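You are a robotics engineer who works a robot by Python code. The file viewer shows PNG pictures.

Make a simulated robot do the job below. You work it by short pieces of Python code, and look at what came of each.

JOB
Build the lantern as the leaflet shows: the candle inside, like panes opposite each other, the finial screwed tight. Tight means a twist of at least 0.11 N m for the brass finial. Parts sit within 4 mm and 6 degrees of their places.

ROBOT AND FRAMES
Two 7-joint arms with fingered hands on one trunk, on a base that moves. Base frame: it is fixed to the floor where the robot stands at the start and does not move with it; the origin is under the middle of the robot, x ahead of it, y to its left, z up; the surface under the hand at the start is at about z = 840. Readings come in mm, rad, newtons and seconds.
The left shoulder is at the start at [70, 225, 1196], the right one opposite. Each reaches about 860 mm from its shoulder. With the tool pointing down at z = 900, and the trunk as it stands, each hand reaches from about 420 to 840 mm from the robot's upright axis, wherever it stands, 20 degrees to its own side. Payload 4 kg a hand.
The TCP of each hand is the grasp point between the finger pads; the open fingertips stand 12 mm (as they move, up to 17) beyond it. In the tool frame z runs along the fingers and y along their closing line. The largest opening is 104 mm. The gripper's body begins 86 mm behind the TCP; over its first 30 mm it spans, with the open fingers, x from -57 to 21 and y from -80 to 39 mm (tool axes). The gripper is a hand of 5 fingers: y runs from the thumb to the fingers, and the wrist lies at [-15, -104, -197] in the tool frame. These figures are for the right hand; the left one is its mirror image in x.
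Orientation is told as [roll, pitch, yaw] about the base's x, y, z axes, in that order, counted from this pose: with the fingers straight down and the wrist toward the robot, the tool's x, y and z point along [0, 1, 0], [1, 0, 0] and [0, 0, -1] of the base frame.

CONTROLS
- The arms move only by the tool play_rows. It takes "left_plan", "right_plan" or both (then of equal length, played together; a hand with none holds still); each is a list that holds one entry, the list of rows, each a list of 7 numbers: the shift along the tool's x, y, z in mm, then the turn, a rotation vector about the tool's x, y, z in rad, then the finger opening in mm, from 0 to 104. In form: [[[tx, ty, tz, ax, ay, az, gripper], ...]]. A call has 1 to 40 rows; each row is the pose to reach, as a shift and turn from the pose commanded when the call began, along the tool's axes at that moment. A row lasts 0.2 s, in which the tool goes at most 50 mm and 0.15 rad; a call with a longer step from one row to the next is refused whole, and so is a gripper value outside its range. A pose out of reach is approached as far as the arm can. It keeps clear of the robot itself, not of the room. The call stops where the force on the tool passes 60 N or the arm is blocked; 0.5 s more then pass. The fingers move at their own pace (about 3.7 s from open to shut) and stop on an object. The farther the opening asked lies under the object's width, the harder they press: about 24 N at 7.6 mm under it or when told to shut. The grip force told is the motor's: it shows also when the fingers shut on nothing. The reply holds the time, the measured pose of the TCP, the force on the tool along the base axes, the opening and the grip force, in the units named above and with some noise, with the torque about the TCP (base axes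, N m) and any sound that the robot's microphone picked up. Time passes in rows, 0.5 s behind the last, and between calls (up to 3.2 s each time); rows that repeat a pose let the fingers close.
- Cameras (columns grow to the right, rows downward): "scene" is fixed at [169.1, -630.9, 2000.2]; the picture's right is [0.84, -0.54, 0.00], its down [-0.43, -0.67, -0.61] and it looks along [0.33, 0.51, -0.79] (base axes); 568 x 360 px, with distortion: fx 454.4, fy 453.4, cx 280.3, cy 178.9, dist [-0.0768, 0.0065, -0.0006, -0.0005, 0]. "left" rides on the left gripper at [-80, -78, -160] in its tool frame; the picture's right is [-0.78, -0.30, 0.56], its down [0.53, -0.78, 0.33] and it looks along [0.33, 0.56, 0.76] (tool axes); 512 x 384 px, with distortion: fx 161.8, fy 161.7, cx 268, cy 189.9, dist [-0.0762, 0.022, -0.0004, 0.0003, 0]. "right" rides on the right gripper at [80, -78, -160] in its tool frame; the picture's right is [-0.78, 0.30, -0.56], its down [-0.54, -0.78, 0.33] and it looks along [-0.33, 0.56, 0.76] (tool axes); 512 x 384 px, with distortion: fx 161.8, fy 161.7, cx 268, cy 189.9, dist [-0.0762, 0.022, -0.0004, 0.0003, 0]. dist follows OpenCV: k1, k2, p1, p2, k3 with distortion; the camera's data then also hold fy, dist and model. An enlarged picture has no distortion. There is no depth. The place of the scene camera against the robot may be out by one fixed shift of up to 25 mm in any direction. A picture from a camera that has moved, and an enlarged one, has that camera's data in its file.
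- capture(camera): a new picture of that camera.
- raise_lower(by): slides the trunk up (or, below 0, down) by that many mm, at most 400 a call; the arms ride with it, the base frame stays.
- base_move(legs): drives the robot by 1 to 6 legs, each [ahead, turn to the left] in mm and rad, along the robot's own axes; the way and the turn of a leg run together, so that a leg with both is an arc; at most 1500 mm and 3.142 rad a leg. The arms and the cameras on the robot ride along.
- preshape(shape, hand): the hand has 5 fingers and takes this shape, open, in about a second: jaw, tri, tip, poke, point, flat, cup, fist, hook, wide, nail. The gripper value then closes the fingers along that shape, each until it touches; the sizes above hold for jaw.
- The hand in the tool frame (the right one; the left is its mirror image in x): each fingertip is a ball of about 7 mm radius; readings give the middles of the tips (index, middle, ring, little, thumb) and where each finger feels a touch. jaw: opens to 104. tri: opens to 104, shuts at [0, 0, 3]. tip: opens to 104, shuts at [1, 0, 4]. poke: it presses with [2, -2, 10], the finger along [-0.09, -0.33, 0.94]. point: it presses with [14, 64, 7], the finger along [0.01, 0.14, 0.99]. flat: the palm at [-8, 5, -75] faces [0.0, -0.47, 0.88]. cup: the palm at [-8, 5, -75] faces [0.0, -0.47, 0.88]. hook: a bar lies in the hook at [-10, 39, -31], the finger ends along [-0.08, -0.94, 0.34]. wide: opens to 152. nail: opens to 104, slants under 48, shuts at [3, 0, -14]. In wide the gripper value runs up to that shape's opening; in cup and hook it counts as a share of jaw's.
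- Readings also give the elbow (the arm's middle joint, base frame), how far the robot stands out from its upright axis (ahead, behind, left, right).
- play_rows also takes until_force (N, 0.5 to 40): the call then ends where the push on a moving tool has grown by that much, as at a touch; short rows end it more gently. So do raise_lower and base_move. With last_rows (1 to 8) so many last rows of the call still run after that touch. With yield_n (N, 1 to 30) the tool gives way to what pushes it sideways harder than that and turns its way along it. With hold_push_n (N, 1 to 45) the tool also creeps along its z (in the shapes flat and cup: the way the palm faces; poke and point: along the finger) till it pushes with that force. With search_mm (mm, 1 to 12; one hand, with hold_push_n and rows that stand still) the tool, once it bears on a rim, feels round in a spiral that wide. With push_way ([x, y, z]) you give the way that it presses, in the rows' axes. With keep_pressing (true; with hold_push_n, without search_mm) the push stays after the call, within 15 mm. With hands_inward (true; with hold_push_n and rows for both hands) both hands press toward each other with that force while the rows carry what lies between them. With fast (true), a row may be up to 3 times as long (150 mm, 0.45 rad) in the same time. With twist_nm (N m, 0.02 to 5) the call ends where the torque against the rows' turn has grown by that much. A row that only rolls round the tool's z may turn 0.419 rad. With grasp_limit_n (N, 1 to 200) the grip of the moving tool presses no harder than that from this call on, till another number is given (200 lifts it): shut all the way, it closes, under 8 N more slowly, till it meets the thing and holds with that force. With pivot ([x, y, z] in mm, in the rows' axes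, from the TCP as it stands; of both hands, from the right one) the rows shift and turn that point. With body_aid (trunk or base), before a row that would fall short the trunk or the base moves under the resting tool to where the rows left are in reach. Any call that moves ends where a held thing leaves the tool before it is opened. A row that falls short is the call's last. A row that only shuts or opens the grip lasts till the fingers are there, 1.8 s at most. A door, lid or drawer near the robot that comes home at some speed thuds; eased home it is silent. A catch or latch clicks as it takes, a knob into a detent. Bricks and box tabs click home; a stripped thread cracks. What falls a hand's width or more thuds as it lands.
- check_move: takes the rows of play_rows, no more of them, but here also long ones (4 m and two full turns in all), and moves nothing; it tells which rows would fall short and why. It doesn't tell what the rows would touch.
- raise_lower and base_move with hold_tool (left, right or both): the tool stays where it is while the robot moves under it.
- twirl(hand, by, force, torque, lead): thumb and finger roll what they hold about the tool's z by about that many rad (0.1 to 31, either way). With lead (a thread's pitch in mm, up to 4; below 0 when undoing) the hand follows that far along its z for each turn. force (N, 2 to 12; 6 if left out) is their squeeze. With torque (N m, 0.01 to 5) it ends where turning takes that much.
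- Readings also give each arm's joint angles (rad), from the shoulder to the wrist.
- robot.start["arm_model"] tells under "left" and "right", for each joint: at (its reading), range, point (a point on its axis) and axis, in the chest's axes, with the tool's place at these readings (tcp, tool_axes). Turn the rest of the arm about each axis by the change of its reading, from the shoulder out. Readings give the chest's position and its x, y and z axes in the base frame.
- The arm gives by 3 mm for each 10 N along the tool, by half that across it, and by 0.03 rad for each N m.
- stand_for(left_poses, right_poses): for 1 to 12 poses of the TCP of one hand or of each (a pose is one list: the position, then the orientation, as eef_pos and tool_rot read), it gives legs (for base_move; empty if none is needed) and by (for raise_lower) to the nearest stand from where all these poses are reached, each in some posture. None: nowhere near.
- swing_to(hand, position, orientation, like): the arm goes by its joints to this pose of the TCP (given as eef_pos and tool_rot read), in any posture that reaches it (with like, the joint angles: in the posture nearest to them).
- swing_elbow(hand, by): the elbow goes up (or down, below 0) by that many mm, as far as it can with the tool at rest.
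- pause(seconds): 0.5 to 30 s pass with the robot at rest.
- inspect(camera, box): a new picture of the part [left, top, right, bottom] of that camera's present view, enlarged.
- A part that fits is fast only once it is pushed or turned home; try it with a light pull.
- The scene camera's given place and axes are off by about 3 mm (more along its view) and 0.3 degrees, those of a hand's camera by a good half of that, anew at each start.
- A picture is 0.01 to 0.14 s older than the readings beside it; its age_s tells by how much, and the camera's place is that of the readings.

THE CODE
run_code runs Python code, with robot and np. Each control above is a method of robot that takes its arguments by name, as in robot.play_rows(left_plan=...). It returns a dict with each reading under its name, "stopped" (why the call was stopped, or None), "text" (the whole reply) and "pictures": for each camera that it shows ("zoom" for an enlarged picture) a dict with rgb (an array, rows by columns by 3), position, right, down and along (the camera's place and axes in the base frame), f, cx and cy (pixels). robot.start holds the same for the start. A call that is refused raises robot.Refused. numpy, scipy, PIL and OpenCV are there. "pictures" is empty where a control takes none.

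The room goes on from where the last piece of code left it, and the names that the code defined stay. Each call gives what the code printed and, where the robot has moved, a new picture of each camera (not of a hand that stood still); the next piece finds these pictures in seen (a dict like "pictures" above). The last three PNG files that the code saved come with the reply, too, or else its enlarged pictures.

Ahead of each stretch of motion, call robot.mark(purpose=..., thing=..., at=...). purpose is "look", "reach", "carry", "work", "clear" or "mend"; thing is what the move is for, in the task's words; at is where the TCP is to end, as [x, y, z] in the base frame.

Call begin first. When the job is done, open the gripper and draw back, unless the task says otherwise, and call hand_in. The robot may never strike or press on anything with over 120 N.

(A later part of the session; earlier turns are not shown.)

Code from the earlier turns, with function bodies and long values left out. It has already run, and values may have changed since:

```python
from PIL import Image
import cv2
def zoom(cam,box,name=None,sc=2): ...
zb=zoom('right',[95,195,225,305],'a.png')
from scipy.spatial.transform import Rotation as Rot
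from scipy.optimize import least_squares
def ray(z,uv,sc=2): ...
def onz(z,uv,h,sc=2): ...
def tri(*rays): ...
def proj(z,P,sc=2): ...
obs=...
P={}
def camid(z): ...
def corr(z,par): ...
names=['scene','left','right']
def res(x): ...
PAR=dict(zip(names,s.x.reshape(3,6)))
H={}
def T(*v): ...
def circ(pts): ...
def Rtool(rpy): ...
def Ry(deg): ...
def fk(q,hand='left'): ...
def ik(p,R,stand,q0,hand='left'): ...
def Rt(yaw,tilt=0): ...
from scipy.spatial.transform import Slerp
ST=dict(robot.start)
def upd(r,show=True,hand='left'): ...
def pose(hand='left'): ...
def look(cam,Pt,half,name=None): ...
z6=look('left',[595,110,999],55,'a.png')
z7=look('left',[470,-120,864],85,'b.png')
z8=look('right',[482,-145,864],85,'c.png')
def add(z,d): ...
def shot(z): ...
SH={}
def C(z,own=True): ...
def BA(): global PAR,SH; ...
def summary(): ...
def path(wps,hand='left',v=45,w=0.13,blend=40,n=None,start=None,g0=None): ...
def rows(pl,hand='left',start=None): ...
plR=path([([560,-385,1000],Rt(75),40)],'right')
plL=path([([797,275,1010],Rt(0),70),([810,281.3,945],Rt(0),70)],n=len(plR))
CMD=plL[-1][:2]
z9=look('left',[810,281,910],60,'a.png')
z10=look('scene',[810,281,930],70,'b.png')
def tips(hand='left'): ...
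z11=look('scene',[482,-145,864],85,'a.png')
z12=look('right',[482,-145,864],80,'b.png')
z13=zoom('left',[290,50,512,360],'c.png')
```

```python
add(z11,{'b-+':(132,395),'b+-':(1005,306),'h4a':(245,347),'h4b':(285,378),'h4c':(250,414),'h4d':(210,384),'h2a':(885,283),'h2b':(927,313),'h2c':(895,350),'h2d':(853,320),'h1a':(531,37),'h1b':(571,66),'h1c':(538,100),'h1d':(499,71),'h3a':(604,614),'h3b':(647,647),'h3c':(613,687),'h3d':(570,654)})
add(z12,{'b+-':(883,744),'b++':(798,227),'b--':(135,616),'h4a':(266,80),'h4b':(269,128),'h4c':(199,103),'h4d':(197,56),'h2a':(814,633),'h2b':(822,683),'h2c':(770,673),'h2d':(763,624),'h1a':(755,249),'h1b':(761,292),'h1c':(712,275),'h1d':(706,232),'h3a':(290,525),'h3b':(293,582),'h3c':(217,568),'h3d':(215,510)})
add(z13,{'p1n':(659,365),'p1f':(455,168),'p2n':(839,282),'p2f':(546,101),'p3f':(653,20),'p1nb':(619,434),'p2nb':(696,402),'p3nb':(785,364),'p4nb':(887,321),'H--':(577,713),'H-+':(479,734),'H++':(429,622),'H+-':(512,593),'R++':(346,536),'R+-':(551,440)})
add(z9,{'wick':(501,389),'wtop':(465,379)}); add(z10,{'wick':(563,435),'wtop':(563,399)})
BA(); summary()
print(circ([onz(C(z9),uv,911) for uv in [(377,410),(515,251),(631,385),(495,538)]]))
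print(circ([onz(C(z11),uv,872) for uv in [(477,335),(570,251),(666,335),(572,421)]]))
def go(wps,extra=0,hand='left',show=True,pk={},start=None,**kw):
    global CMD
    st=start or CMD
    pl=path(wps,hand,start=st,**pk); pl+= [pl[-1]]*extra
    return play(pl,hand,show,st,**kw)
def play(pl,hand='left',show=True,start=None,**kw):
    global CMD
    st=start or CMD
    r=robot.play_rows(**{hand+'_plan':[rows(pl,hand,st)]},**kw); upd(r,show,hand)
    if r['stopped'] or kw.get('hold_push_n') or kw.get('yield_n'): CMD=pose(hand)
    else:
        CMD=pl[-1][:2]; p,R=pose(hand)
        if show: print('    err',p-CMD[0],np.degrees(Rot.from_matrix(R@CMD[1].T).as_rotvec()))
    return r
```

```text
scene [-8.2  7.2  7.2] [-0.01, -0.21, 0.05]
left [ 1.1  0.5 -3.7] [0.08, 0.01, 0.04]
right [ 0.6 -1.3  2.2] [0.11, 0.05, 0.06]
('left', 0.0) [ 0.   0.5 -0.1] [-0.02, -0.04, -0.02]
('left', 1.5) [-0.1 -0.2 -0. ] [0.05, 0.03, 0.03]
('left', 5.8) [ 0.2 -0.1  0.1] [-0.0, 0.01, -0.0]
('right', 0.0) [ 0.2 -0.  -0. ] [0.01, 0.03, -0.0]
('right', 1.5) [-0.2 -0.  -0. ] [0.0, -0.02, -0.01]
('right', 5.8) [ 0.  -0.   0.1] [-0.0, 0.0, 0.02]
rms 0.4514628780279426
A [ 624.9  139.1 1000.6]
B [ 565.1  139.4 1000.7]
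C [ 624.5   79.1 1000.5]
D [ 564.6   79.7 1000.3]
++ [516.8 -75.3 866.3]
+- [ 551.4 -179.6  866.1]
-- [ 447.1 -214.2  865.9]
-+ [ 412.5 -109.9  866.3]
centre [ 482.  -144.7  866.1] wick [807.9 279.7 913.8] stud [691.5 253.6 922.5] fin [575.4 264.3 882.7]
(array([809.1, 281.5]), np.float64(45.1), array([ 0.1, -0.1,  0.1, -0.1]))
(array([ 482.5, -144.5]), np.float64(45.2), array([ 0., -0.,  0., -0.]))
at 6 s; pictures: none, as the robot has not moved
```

```python
g=np.r_[P['wick'][:2],893]
robot.mark(purpose='reach',thing='candle',at=g.tolist())
CMD=pose()
pl=path([(g,Rt(0),62)],v=22,start=CMD); pl+=[(g,Rt(0),36)]*2
play(pl,grasp_limit_n=16); print(ST['left_fingertips'])
z=look('left',[810,281,890],60,'a.png')
```

```text
t 8.4 stop None | pos [808.5, 276.0, 892.1] rot [-0.2 -0.3  0.3] F [0.1, 0.4, 1.0] M [-0.01, -0.03, 0.03] gap 35.9 grip 4.3
    left_mean force: [0.12, -0.19, 0.13]
    left_touch: [[-7.5, 18.3, 4.0], [8.1, 20.6, 4.4], -, -, [1.4, -22.3, 2.9]]
    right_mean force: [-0.3, 0.02, -0.07]
    left joints allow a turn about the tool's z of: [0.698, -1.222]
    err [ 0.6 -3.7 -0.9] [-0.2 -0.3  0.3]
[[-8.9, 22.9, 4.7], [8.6, 26.5, 3.9], [24.6, -7.0, -62.1], [35.5, -8.0, -68.0], [0.8, -28.1, 3.4]]
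at 8 s; pictures: scene, left, a.png
```

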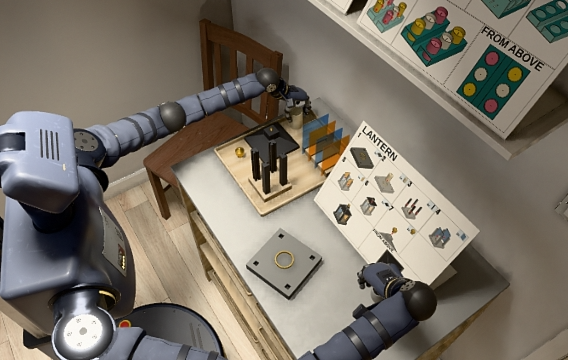

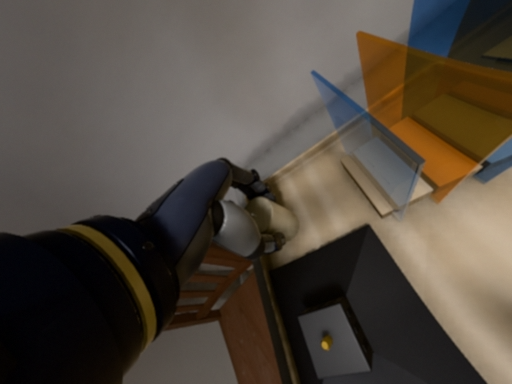

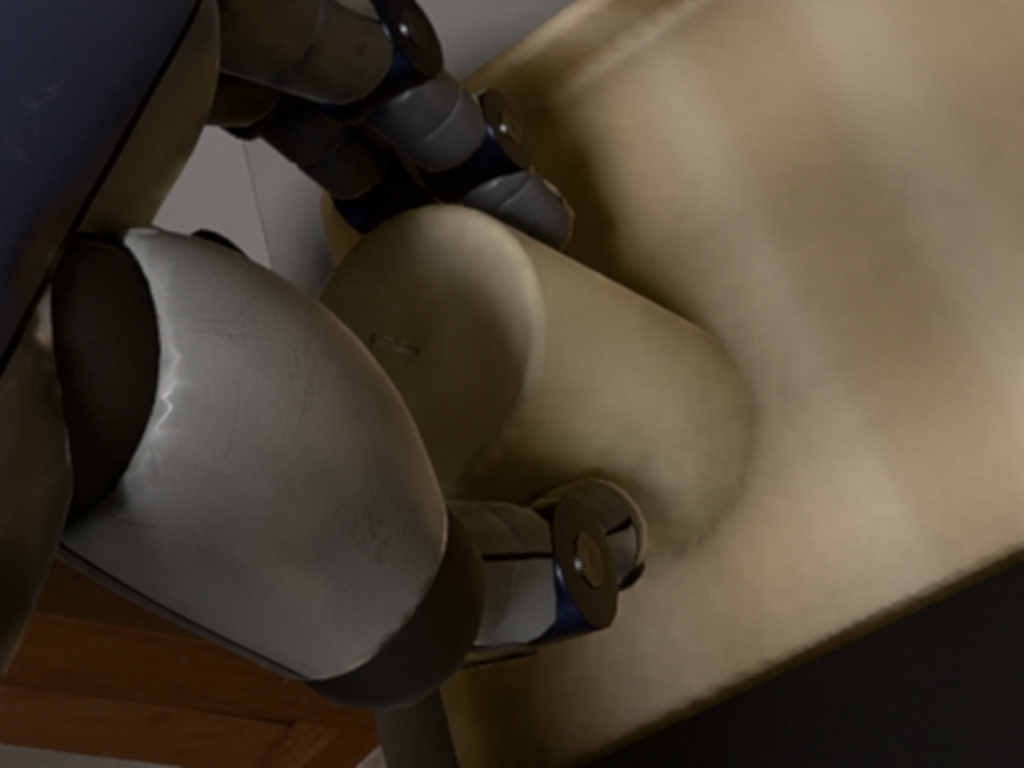

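```python
print(ST['text'])
z14=zoom('left',[290,30,512,384],'c.png'); z14['cam']='left'; z14['t']=ST['clock']
for k in P:
    if k[0] in 'pRHs': print(k,proj(C(z14),P[k]))
z15=look('right',[482,-145,864],80,'b.png')
print(z15['position'],z12['position'])
print(proj(C(z15),P['b+-']),proj(C(z15),P['b--']),proj(C(z15),P['b++']))
z16=look('scene',[810,281,900],60,'a.png')
print(proj(C(z16),P['wick']),proj(C(z16),tips()))
```

```text
clock: 8.4
left_eef_pos: [808.5, 276.0, 892.1]
left_tool_rot: [-0.004, -0.005, 0.006]
left_contact_force: [0.1, 0.4, 1.0]
left_mean force: [0.12, -0.19, 0.13]
left_torque: [-0.01, -0.03, 0.03]
left_finger_gap: 35.9
left_grip_force: 4.3
left_shape: tri
left_fingertips: [[-8.9, 22.9, 4.7], [8.6, 26.5, 3.9], [24.6, -7.0, -62.1], [35.5, -8.0, -68.0], [0.8, -28.1, 3.4]]
left_touch: [[-7.5, 18.3, 4.0], [8.1, 20.6, 4.4], -, -, [1.4, -22.3, 2.9]]
left_joint angles: [0.953, 0.7, -0.532, 0.922, 0.705, -1.073, 0.222]
left_elbow: [395.4, 336.1, 1057.3]
right_eef_pos: [560.1, -384.9, 999.1]
right_tool_rot: [-0.005, -0.001, 1.305]
right_contact_force: [-0.3, -0.1, -0.6]
right_mean force: [-0.3, 0.02, -0.07]
right_torque: [-0.02, -0.01, 0.01]
right_finger_gap: 39.4
right_grip_force: 0.2
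right_shape: jaw
right_fingertips: [[5.5, 27.5, 3.2], [-11.2, 27.2, 3.7], [-27.2, 27.7, 0.3], [-42.2, 29.1, -12.8], [-0.7, -27.8, 2.6]]
right_joint angles: [1.382, 0.56, -1.103, 0.888, 1.834, -1.559, -1.271]
right_elbow: [239.0, -466.3, 1148.9]
left joints allow a turn about the tool's z of: [0.698, -1.222]
trunk travel left (down, up): [-691.0, 249.0]
robot x, y, heading: [-4.3, -4.0, -0.27]
stands out: [763.0, 270.0, 550.0, 459.0]
chest position: [1.2, -1.2, 1195.4]
chest axes: [[0.963, -0.2695, -0.0003], [0.2695, 0.963, -0.0001], [0.0003, 0.0, 1.0]]
p1n [718.6 291.1]
p1f [480.8  98.9]
p2n [1000.5  145.3]
p2f [582.2   9.3]
p3n [1466.8  -96.2]
p3f [ 711.4 -105.1]
p4n [2506.1 -623.4]
p4f [ 879.1 -252.3]
p1nb [666.8 412.6]
p2nb [751.2 376.6]
p3nb [851.8 333.9]
p4nb [971.6 282.8]
stud [511.4 684.8]
R-- [861.9 789.5]
R-+ [488.2 872.9]
R++ [387.8 516.4]
R+- [595.8 418.7]
H-- [610.3 739.4]
H-+ [497.5 754.7]
H++ [451.2 616.1]
H+- [539.3 587.4]
[ 461.  -440.4 1158.2] [ 460.8 -440.8 1158.4]
[882.4 742.9] [144.9 617.1] [797.8 231.4]
[561.9 307.6] [[711.  407.8]
 [670.5 337.3]
 [463.9  76. ]
 [423.1  15.3]
 [436.3 486. ]]
at 8 s; pictures: c.png, b.png, a.png
```

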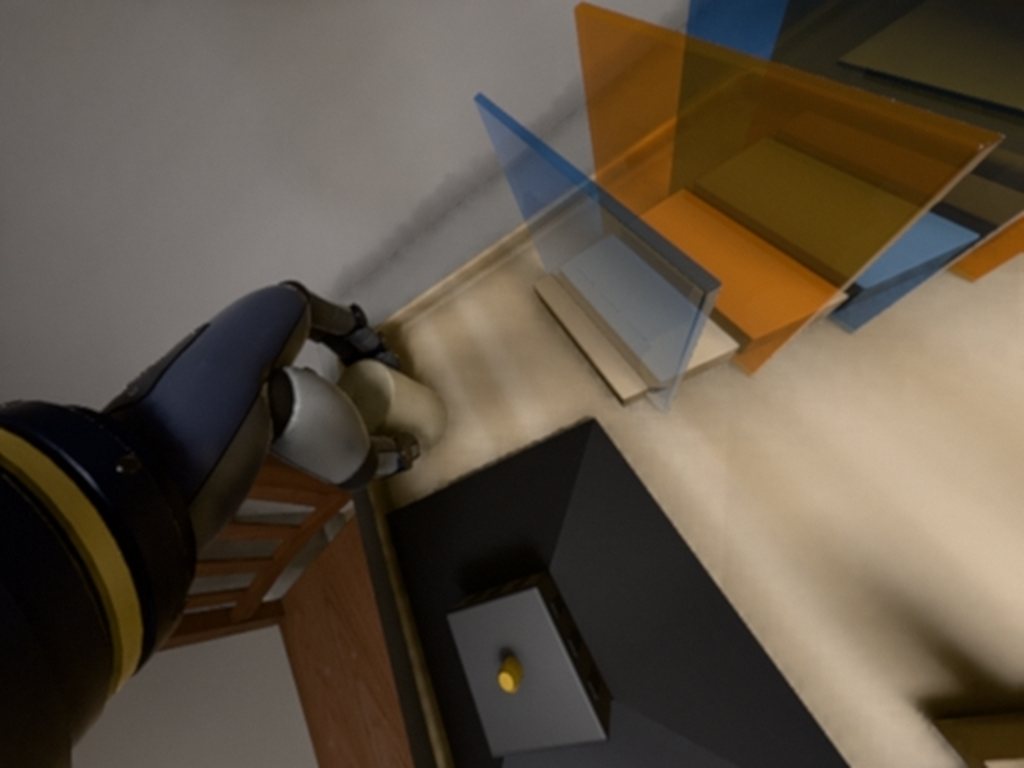

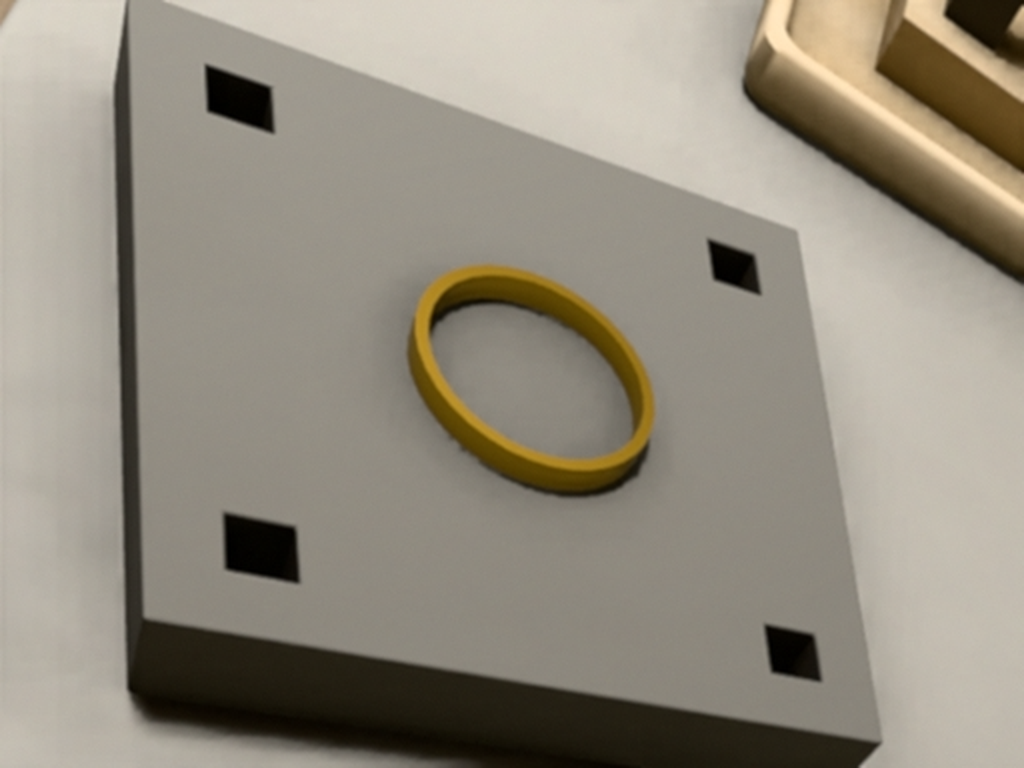

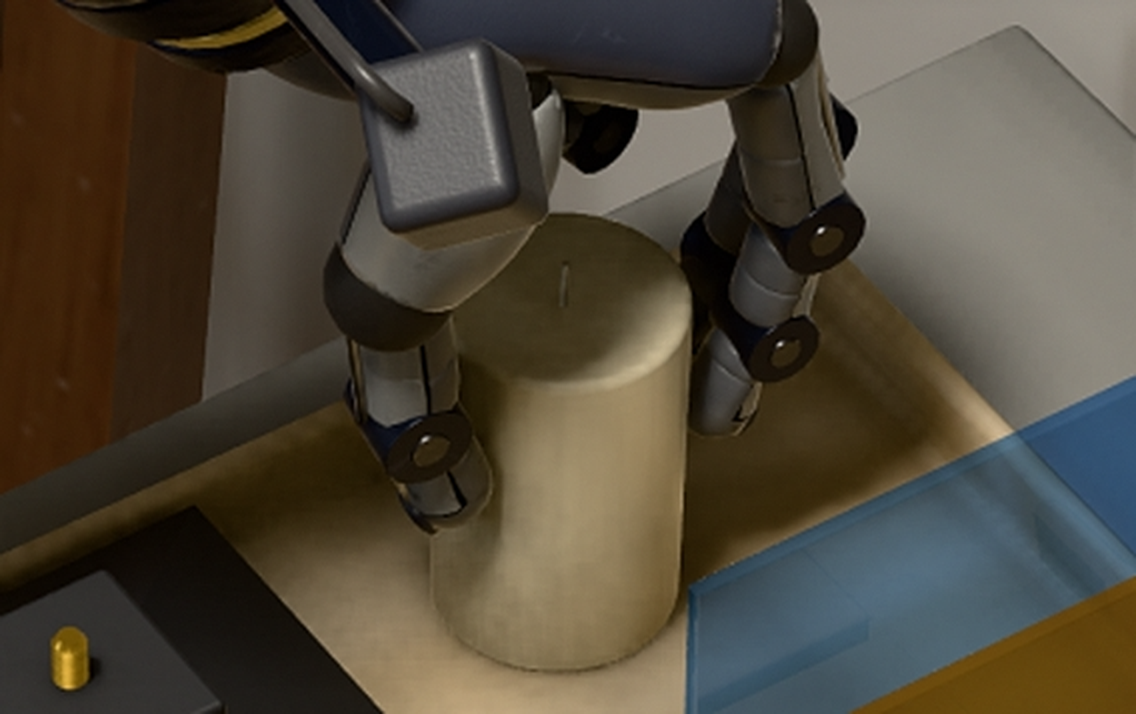

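```python
add(z14,{'p1n':(719,289),'p1f':(479,95),'p2n':(1004,139),'p2f':(580,4),'p1nb':(667,412),'p2nb':(750,375),'p3nb':(852,333),'p4nb':(972,282),'H--':(608,739),'H-+':(494,756),'H++':(446,616),'H+-':(537,586),'R++':(386,514),'R+-':(594,417)})
cc=circ(np.array(ST['left_fingertips'])[[0,1,4]])[0]; print(cc)
CMD=(np.array([808,277.5,893]),Rt(0))
ring=sum(H.values())/4
Rp=Rt(-50); tgt=np.r_[ring[:2],931]-Rp@np.r_[cc,0]
robot.mark(purpose='carry',thing='candle',at=(tgt-[0,0,18]).tolist())
pl=[(CMD[0],CMD[1],28)]+path([([808,277.5,905],Rt(0),28,1),([800,277,1010],Rt(0),28),([700,200,1080],Rt(-15),28),([500,-90,1060],Rt(-45),28),(tgt+[0,0,45],Rp,28,2.5),(tgt,Rp,28,2)],start=CMD)
pl+=[pl[-1]]
print(len(pl)); print(robot.check_move(left_plan=[rows(pl,start=CMD)])['text'])
play(pl,grasp_limit_n=16); print(ST['left_fingertips'],tgt)
za=look('left',[482,-145,885],50,'a.png'); zb_=look('right',[482,-145,890],55,'b.png'); zc=look('scene',[482,-145,895],55,'c.png')
```

```text
[ 5.1 -0.9]
23
every row is in reach
left fingertips at the last pose, as now bent (base frame): [[487.0, -173.0, 927.0], [502.0, -164.0, 927.0], [493.0, -129.0, 993.0], [501.0, -121.0, 999.0], [461.0, -129.0, 928.0]]
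t 13.6 stop None | pos [480.2, -149.6, 929.1] rot [  0.1   0.1 -50. ] F [0.8, 0.3, -1.9] M [0.01, 0.03, -0.04] gap 35.0 grip 15.8
    left_touch: [[-7.1, 17.6, 3.4], [7.5, 21.1, 4.4], -, -, [0.8, -22.0, 3.3]]
    left joints allow a turn about the tool's z of: [3.491, -0.873]
    err [ 1.6 -0.9 -1.9] [ 0.1 -0.   0. ]
[[-8.1, 22.0, 4.1], [9.4, 24.8, 4.3], [24.7, -5.6, -65.6], [37.1, -5.4, -71.3], [0.0, -27.4, 3.1]] [ 478.6 -148.7  931. ]
at 14 s; pictures: scene, left, a.png, b.png, c.png
```

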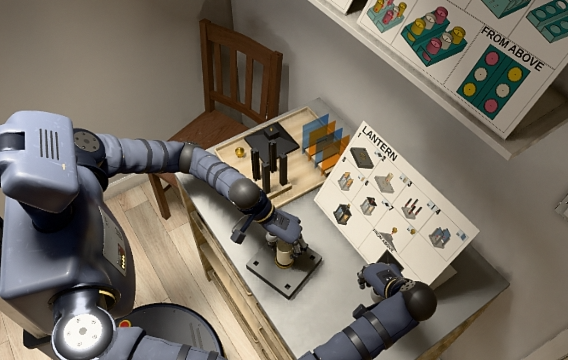

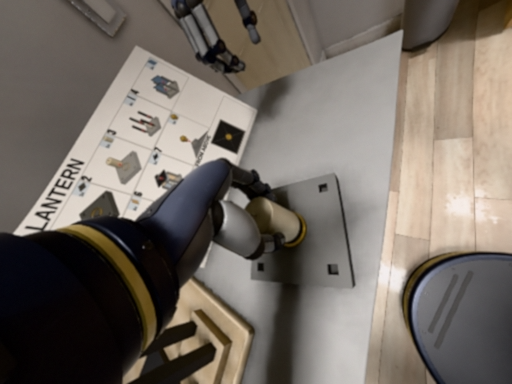

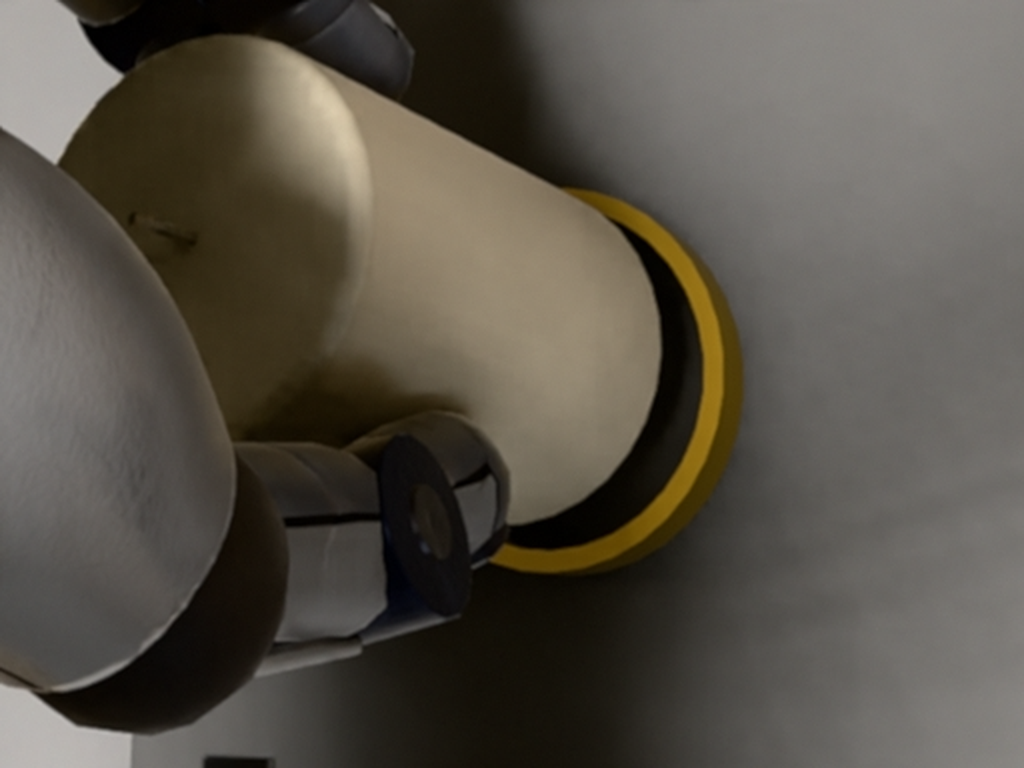

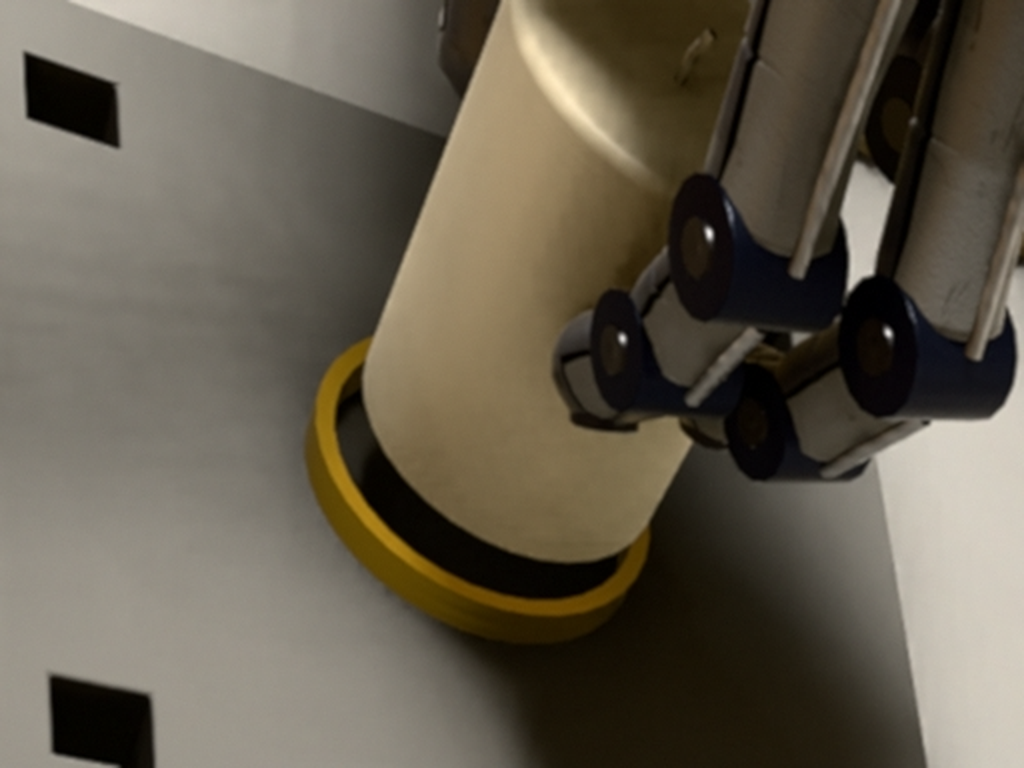

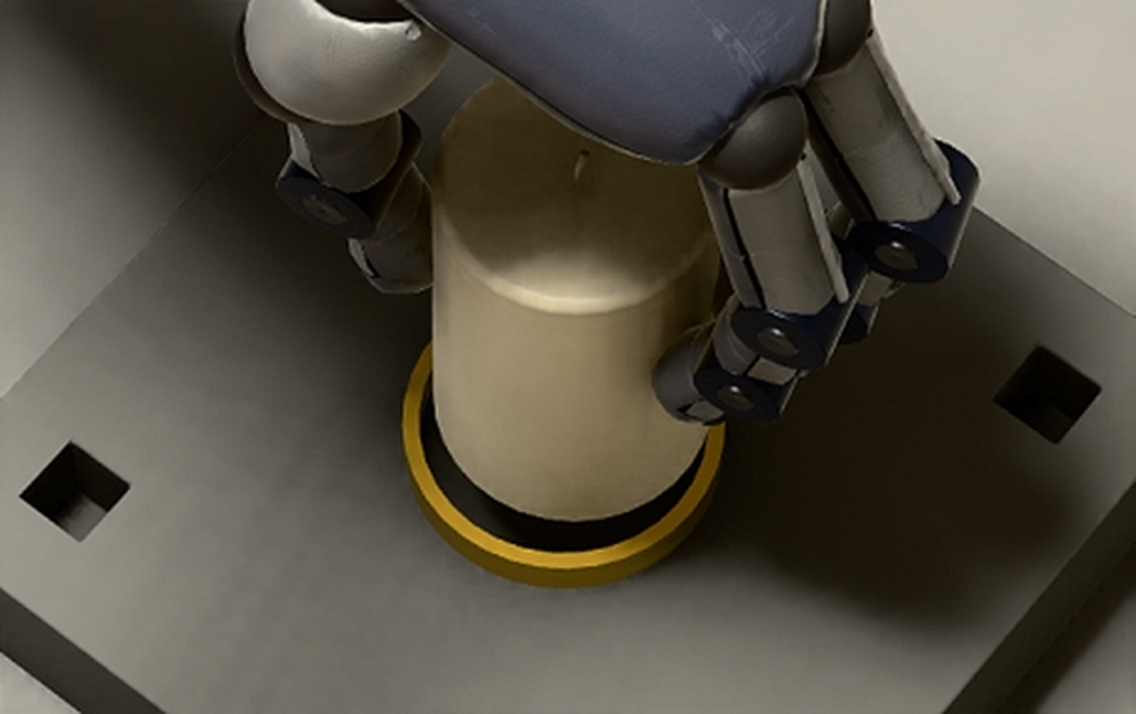

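```python
def fitcirc(views,x0):
    def f(x):
        return [np.linalg.norm(onz(C(z),uv,x[2])[:2]-x[:2])-x[3] for z,pts in views for uv in pts]
    s=least_squares(f,x0); return s.x,np.std(s.fun).round(2)
rg=fitcirc([(za,[(612,220),(668,265),(697,325),(704,380),(690,448),(655,503),(605,538),(550,550)]),(zb_,[(337,420),(352,475),(400,537),(470,583),(540,599),(600,586),(626,555)]),(zc,[(420,420),(440,487),(490,534),(562,553),(640,532),(690,480)])],[482,-145,872,22.5])
cb=fitcirc([(za,[(625,236),(652,290),(662,350),(650,415),(620,468),(575,505),(525,524)]),(zb_,[(363,385),(380,445),(430,505),(500,549),(570,563),(620,550)]),(zc,[(436,420),(460,470),(510,508),(570,522),(640,503),(690,458)])],[482,-145,882,22.5])
print(rg,cb,T((za,(192,242)),(zb_,(682,82)),(zc,(580,187))))
def over(z,segs,name,gamma=1.0,col=(0,255,0),own=None):
    im=np.array(Image.fromarray(z['rgb']).resize((z['rgb'].shape[1]*2,z['rgb'].shape[0]*2),Image.LANCZOS))
    im=(255*(im/255.)**gamma).astype(np.uint8).copy(); c=own or C(z)
    for sgm in segs:
        uv=proj(c,np.array(sgm)); cv2.polylines(im,[np.round(uv*16).astype(np.int32)],False,col,1,cv2.LINE_AA,4)
    Image.fromarray(im).save(name)
def cpts(x): a=np.linspace(0,2*np.pi,60); return np.c_[x[0]+x[3]*np.cos(a),x[1]+x[3]*np.sin(a),np.full(60,x[2])]
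over(za,[cpts(rg[0]),cpts(cb[0])],'a.png'); over(zb_,[cpts(rg[0]),cpts(cb[0])],'b.png')
z17=look('left',[470,-145,865],85,'c.png')
for k in P:
    if k[0] in 'bh': print(k,proj(C(z17),P[k]))
```

```text
(array([ 481.6, -146.5,  875.6,   22.7]), np.float64(0.41)) (array([ 482.3, -147.7,  884.5,   21.4]), np.float64(0.49)) (array([ 482.9, -148.2,  952.5]), array([0.2, 0.3, 0.5]))
b-+ [880.4 782. ]
b+- [213.5 124.2]
b++ [185.3 705.8]
h4a [707.5 680.3]
h4b [698.8 604.8]
h4c [769.4 606.5]
h4d [781.2 685.2]
h2a [247.2 202.6]
h2b [248.4 159.2]
h2c [285.3 150.4]
h1a [230.8 646.9]
h1b [234.2 586.9]
h1c [277.2 589. ]
h1d [274.8 649.3]
h2d [285.  194.6]
b-- [743.8  -9.7]
h3a [640.5 126.4]
h3b [634.1  73.5]
h3c [690.6  60. ]
h3d [698.4 113.7]
at 14 s; pictures: a.png, b.png, c.png
```

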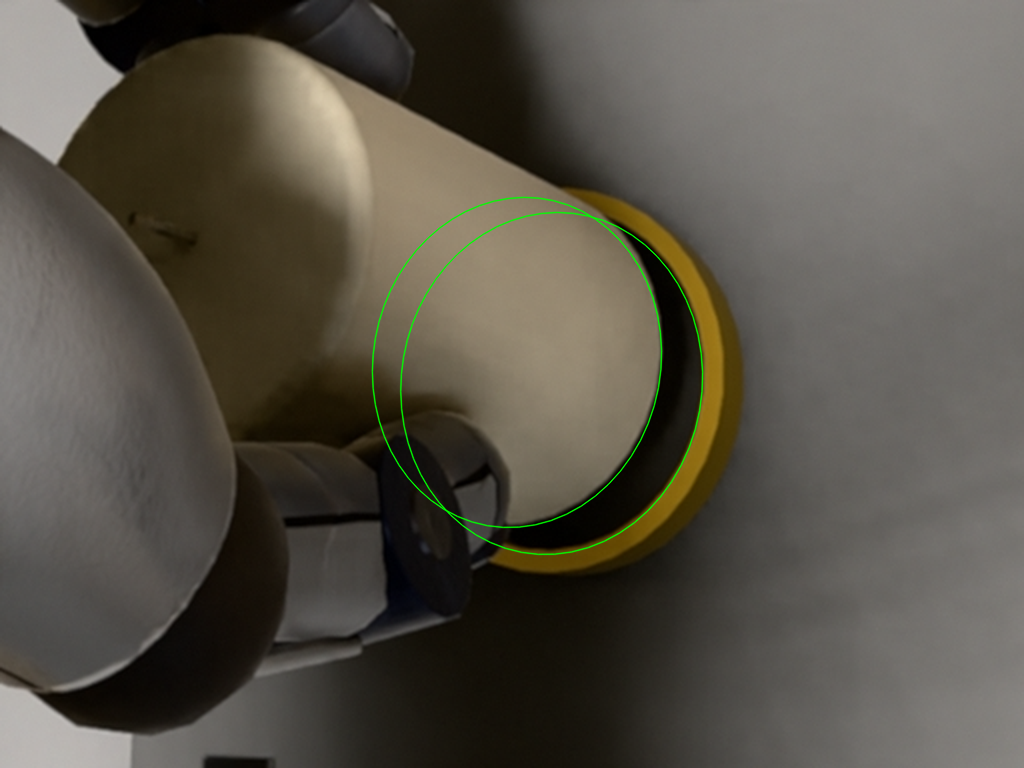

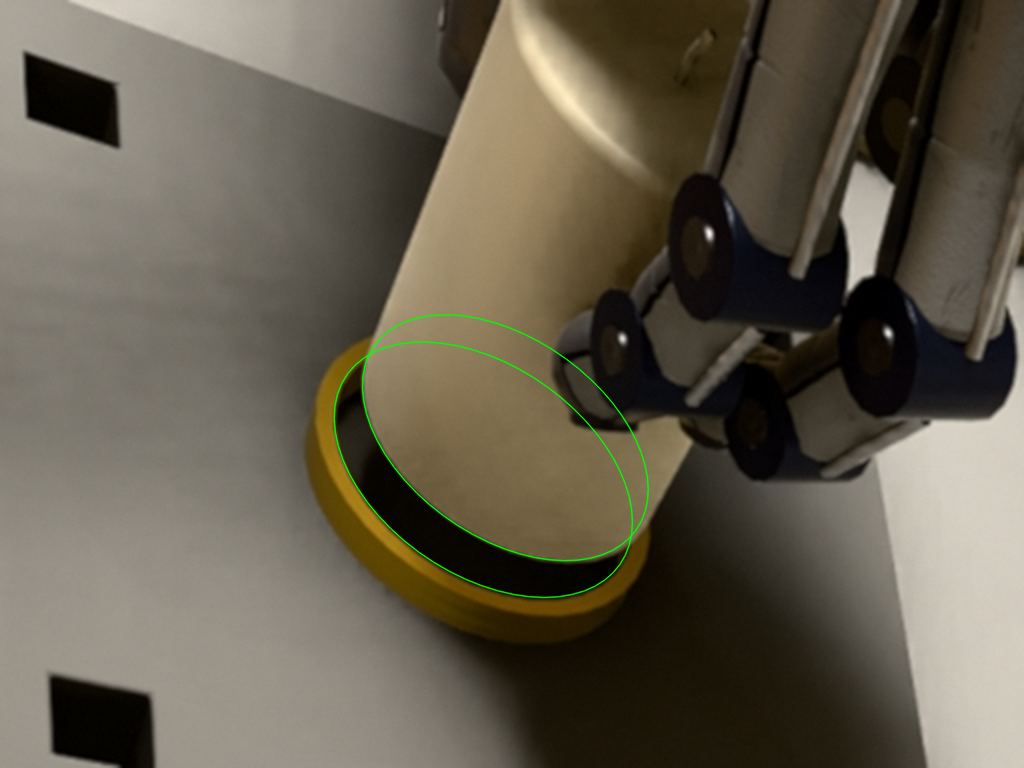

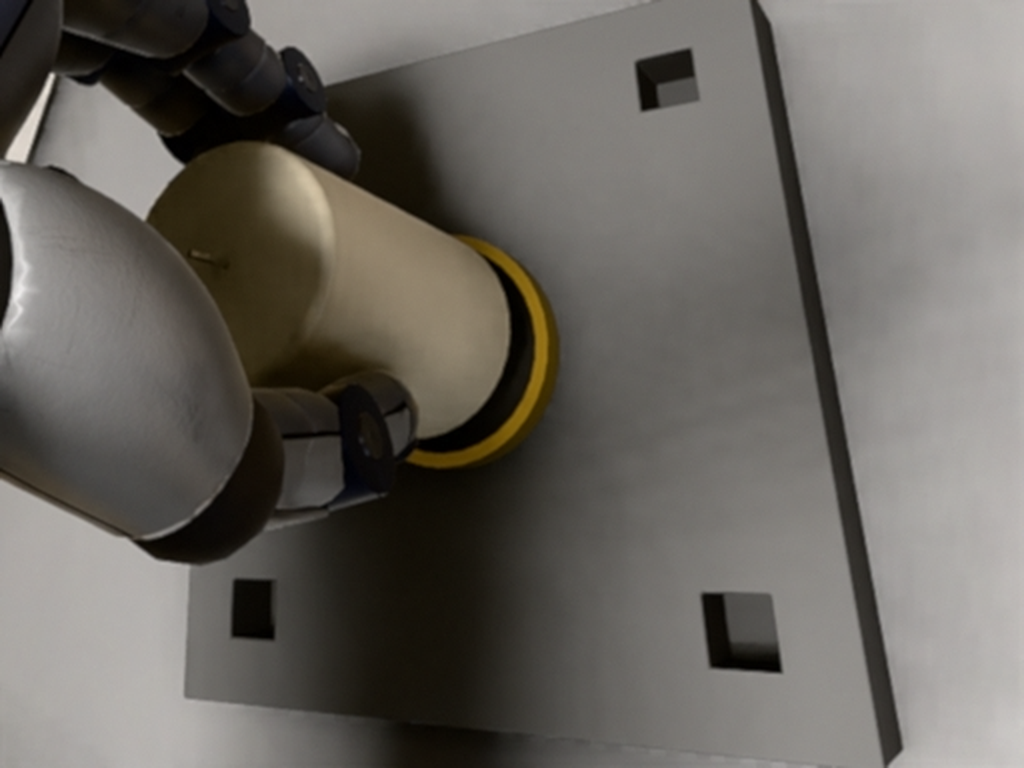

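```python
add(z17,{'b++':(184,697),'h4a':(709,668),'h4b':(700,592),'h4c':(772,592),'h4d':(784,673),'h1a':(231,637),'h1b':(233,578),'h1c':(276,579),'h1d':(275,640),'h3a':(641,112),'h3b':(635,61),'h3c':(692,47),'h3d':(700,100)})
add(zb_,{'h4d':(23,51),'h4a':(118,84),'h4b':(121,149),'h4c':(26,117),'h3d':(48,673),'h3a':(152,692)})
add(za,{'w2':(192,242)});add(zb_,{'w2':(682,82)});add(zc,{'w2':(580,187)})
BA(); summary()
rg=fitcirc([(za,[(612,220),(668,265),(697,325),(704,380),(690,448),(655,503),(605,538),(550,550)]),(zb_,[(337,420),(352,475),(400,537),(470,583),(540,599),(600,586),(626,555)]),(zc,[(420,420),(440,487),(490,534),(562,553),(640,532),(690,480)])],[482,-145,872,22.5])
cb=fitcirc([(za,[(625,236),(652,290),(662,350),(650,415),(620,468),(575,505),(525,524)]),(zb_,[(363,385),(380,445),(430,505),(500,549),(570,563),(620,550)]),(zc,[(436,420),(460,470),(510,508),(570,522),(640,503),(690,458)])],[482,-145,882,22.5])
print(rg,cb,P['w2'],circ(tips()[[0,1,4]]))
```

```text
scene [-8.8  5.2  6.1] [-0.1, -0.23, -0.09]
left [ 1.1  2.1 -4. ] [0.04, 0.06, -0.1]
right [ 0.8 -1.2  1.3] [0.17, 0.06, -0.06]
('left', 0.0) [-0.1  0.2 -0.3] [-0.0, -0.05, -0.02]
('left', 1.5) [-0.2 -0.8 -0.2] [0.09, 0.04, 0.01]
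('left', 5.8) [ 0.  -0.3 -0.1] [0.01, 0.0, -0.0]
('left', 8.4) [0.6 0.1 0.3] [-0.03, 0.01, -0.02]
('left', 13.6) [-0.   0.5  0.3] [-0.03, -0.0, 0.03]
('right', 0.0) [ 0.1  0.1 -0.1] [0.0, 0.03, -0.02]
('right', 1.5) [ 0. -0.  0.] [0.01, -0.01, -0.02]
('right', 5.8) [-0.  -0.1  0.1] [-0.0, -0.01, 0.02]
('right', 13.6) [ 0.  0. -0.] [0.0, -0.0, 0.01]
rms 0.48972178593289034
A [ 623.7  139.5 1000.9]
B [ 563.8  139.7 1000.9]
C [ 623.4   79.5 1000.8]
D [ 563.5   80.  1000.6]
++ [516.1 -75.4 866.8]
+- [ 550.9 -179.7  866.7]
-- [ 446.5 -214.6  866.7]
-+ [ 411.7 -110.2  866.8]
centre [ 481.3 -145.   866.8] wick [806.2 280.1 914. ] stud [689.9 253.9 922.7] fin [573.9 264.4 882.7]
(array([ 481.4, -144.8,  873.9,   22.8]), np.float64(0.18)) (array([ 482.2, -146.1,  883.4,   21.7]), np.float64(0.17)) [ 482.8 -146.4  951.4] (array([ 482.9, -145.7]), np.float64(53.0), array([-0., -0.,  0.]))
at 14 s; pictures: none, as the robot has not moved
```

```python
def rel(ds,g,rot=None,**kw):
    p,R=CMD
    R2=R if rot is None else Rot.from_rotvec(np.radians(rot)).as_matrix()@R
    return play([(p+np.array(d,float),R2,g) for d in ds],**kw)
rel([[-.8,1.3,-3],[-.8,1.3,-6],[-.8,1.3,-9],[-.8,1.3,-12],[-.8,1.3,-14.5],[-.8,1.3,-16.5],[-.8,1.3,-18],[-.8,1.3,-19.5]],28,until_force=3)
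za=look('left',[482,-145,885],50,'a.png'); zb_=look('right',[482,-145,890],55,'b.png')
```

```text
t 15.9 stop stopped in row 8 (left hand): the force on the tool changed by as much as was asked; the commanded pose now lies on the row's line, as far along as the tool got | pos [478.7, -148.4, 913.8] rot [  0.1  -0.1 -50. ] F [-0.1, 0.1, 1.0] M [0.0, 0.0, -0.02] gap 35.0 grip 16.1
    left_touch: [[-7.0, 17.8, 4.3], [7.8, 20.3, 3.9], -, -, [1.7, -22.3, 3.2]]
    left joints allow a turn about the tool's z of: [3.491, -0.873]
    stopped in row 8 (left hand): the force on the tool changed by as much as was asked; the commanded pose now lies on the row's line, as far along as the tool got
at 16 s; pictures: scene, left, a.png, b.png
```

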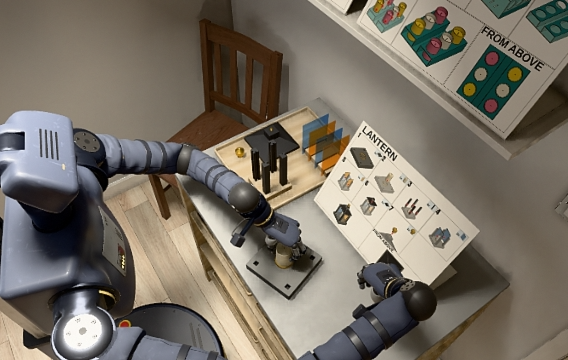

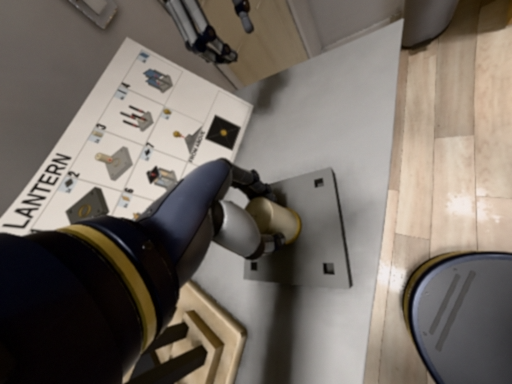

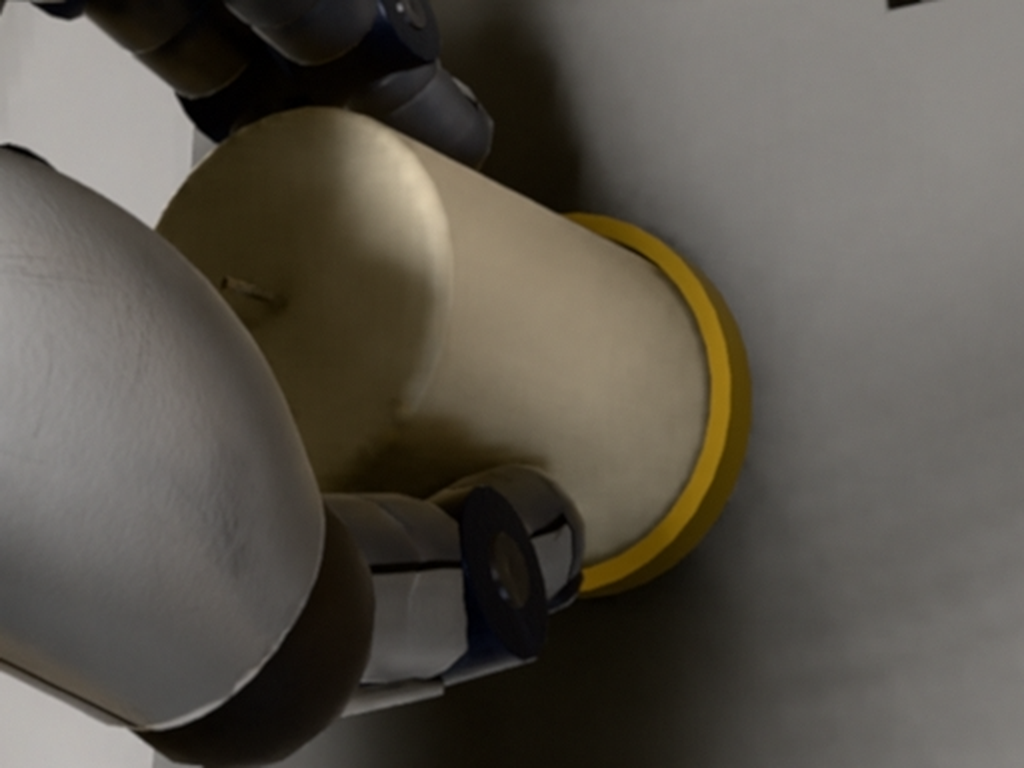

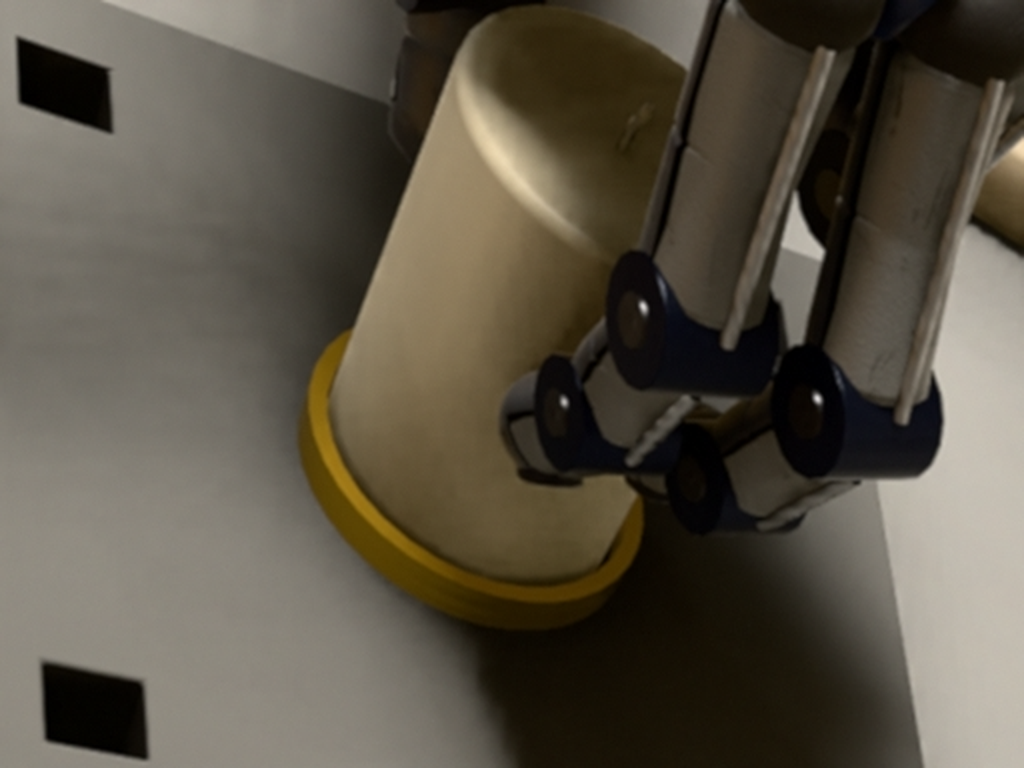

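```python
PO={k:np.mean([P[k+s] for s in('++','+-','--','-+')],0) for k in 'ABCD'}
p,R=CMD
robot.mark(purpose='clear',thing='candle',at=(p+[0,0,70]).tolist())
play([(p,R,58)],show=False)
g=np.r_[PO['C'][:2],990]
robot.mark(purpose='reach',thing='post',at=[*g[:2].tolist(),977])
go([(p+[0,0,75],R,58,2.5),([590,10,1040],Rt(-85),36),(g+[0,0,45],Rt(-90),36),(g,Rt(-90),36,2.2)],extra=1,pk=dict(blend=25))
print(ST['left_fingertips'])
za=look('left',PO['C'],45,'a.png'); zc=look('scene',[600,100,990],60,'c.png')
for k in P:
    if k[0] in 'C': print(k,proj(C(za),P[k]))
print(proj(C(za),tips()),proj(C(zc),tips()))
```

```text
t 20.6 stop None | pos [623.4, 77.1, 991.0] rot [  0.1   0.  -89.8] F [0.6, -0.4, -0.3] M [0.0, 0.02, 0.01] gap 33.9 grip 0.0
    left joints allow a turn about the tool's z of: [2.094, -3.665]
    err [-0.  -2.4  1. ] [ 0.  -0.1  0.2]
[[-8.9, 25.6, 3.9], [8.9, 25.1, 4.2], [24.0, -7.3, -54.8], [37.8, -8.1, -61.8], [-0.6, -26.4, 2.9]]
C++ [479.3 479.5]
C+- [441.2 352.8]
C-- [550.8 286.8]
C-+ [594.7 412.3]
[[565.9 187.3]
 [466.  258.8]
 [ 86.4 444.7]
 [-62.4 504.2]
 [640.8 582.2]] [[803.5 519.6]
 [892.1 472.8]
 [864.1  71.1]
 [933.2   4. ]
 [674.  292.4]]
at 21 s; pictures: scene, left, a.png, c.png
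```

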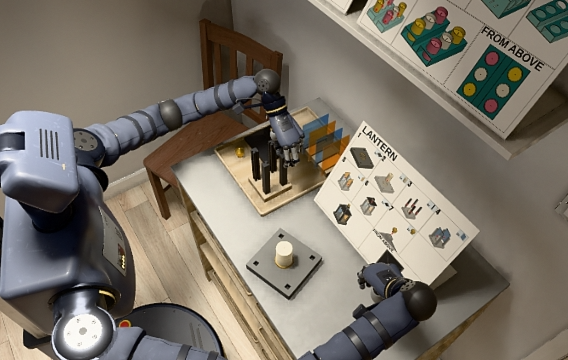

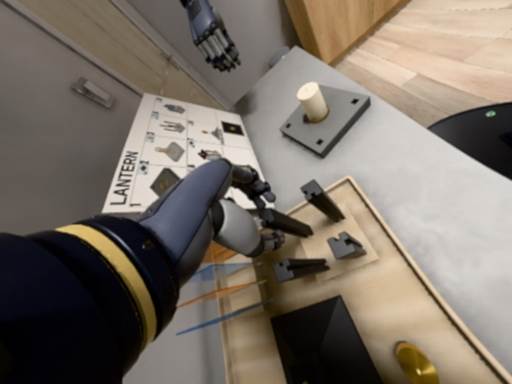

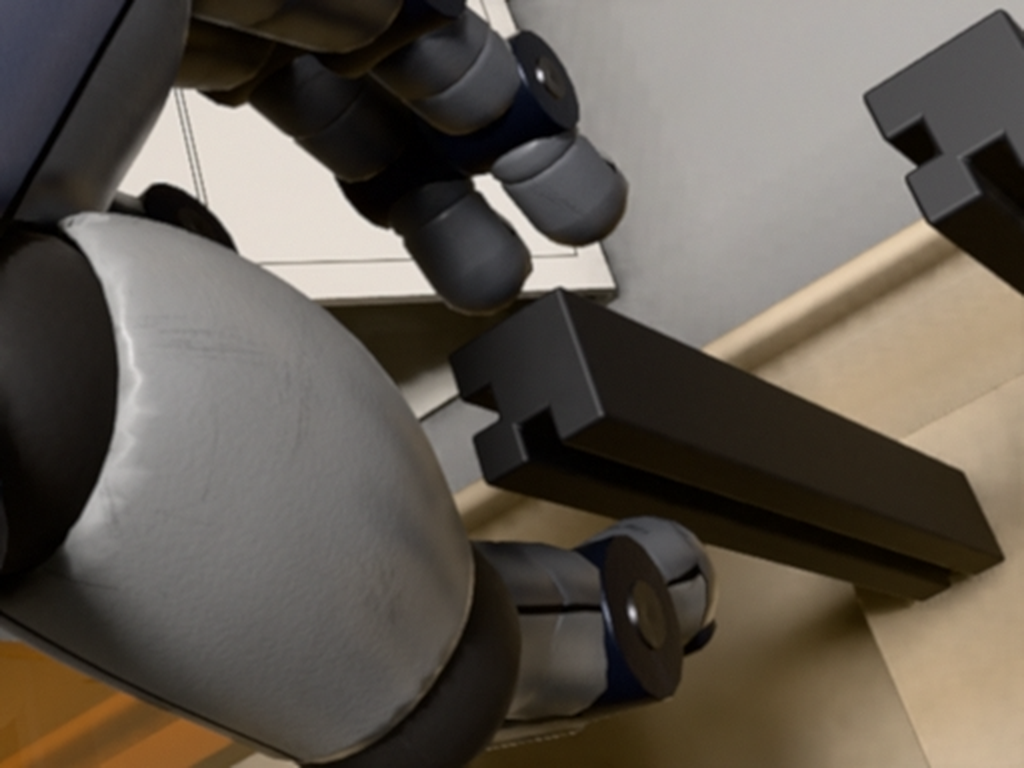

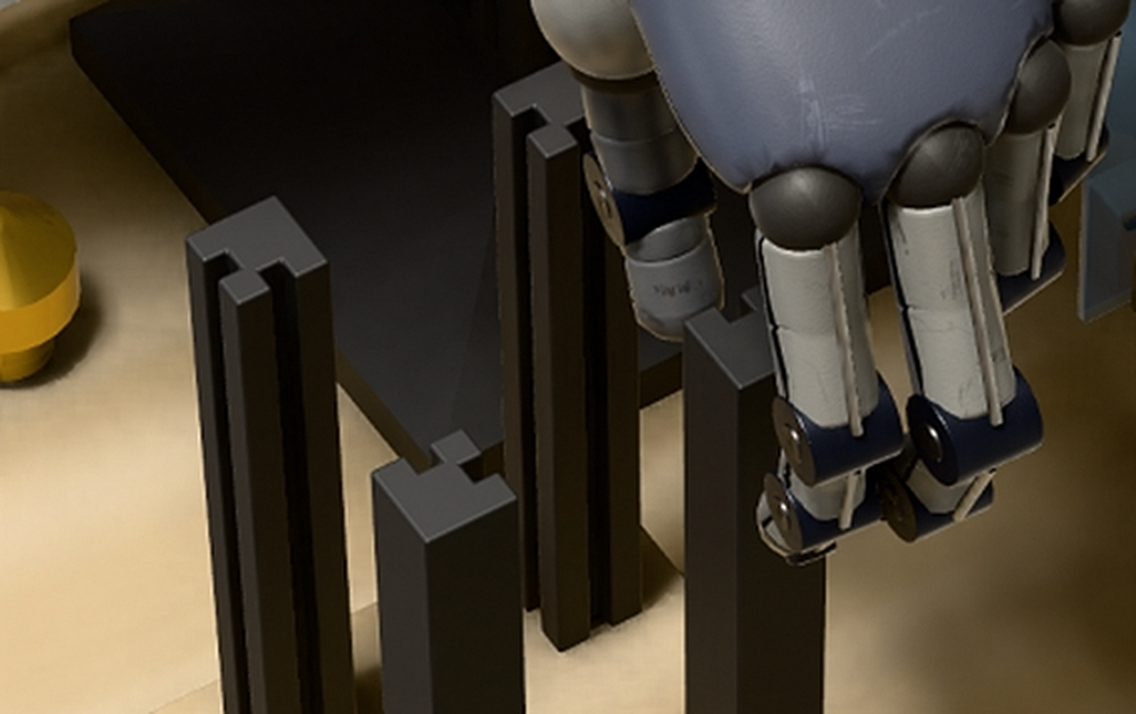

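```python
add(za,{'C++':(487,482),'C+-':(448,357),'C--':(561,287),'C-+':(606,417),'D++':(930,224),'D+-':(863,96),'D--':(1002,9)})
zC=za
z18=look('left',[595,140,1000],45,'a.png'); z19=look('left',[482,-145,866],85,'b.png')
for k in P:
    if k[0] in 'AB': print(k,proj(C(z18),P[k]))
    if k[0] in 'bh': print(k,proj(C(z19),P[k]))
```

```text
B++ [710.2 369.5]
B+- [633.1 220.3]
B-- [768.4 154.8]
B-+ [858.9 302.8]
A++ [271.3 550.3]
A+- [228.2 411.8]
A-- [332.4 362.8]
A-+ [382.9 502.8]
b-+ [1048.1  185.7]
b+- [ 99.7 550.5]
b++ [511.9 791.1]
h4a [889.  278.4]
h4b [835.5 265.4]
h4c [879.5 211.3]
h4d [935.5 224.3]
h2a [193.4 541.9]
h2b [163.3 525.1]
h2c [195.7 484.5]
h1a [509.5 712. ]
h1b [466.5 689.1]
h1c [507.7 642.8]
h1d [551.4 663.4]
h2d [226.7 500.4]
b-- [488.4  70. ]
h3a [493.  177.6]
h3b [455.9 168.4]
h3c [490.8 124. ]
h3d [529.2 133.4]
at 21 s; pictures: a.png, b.png
```

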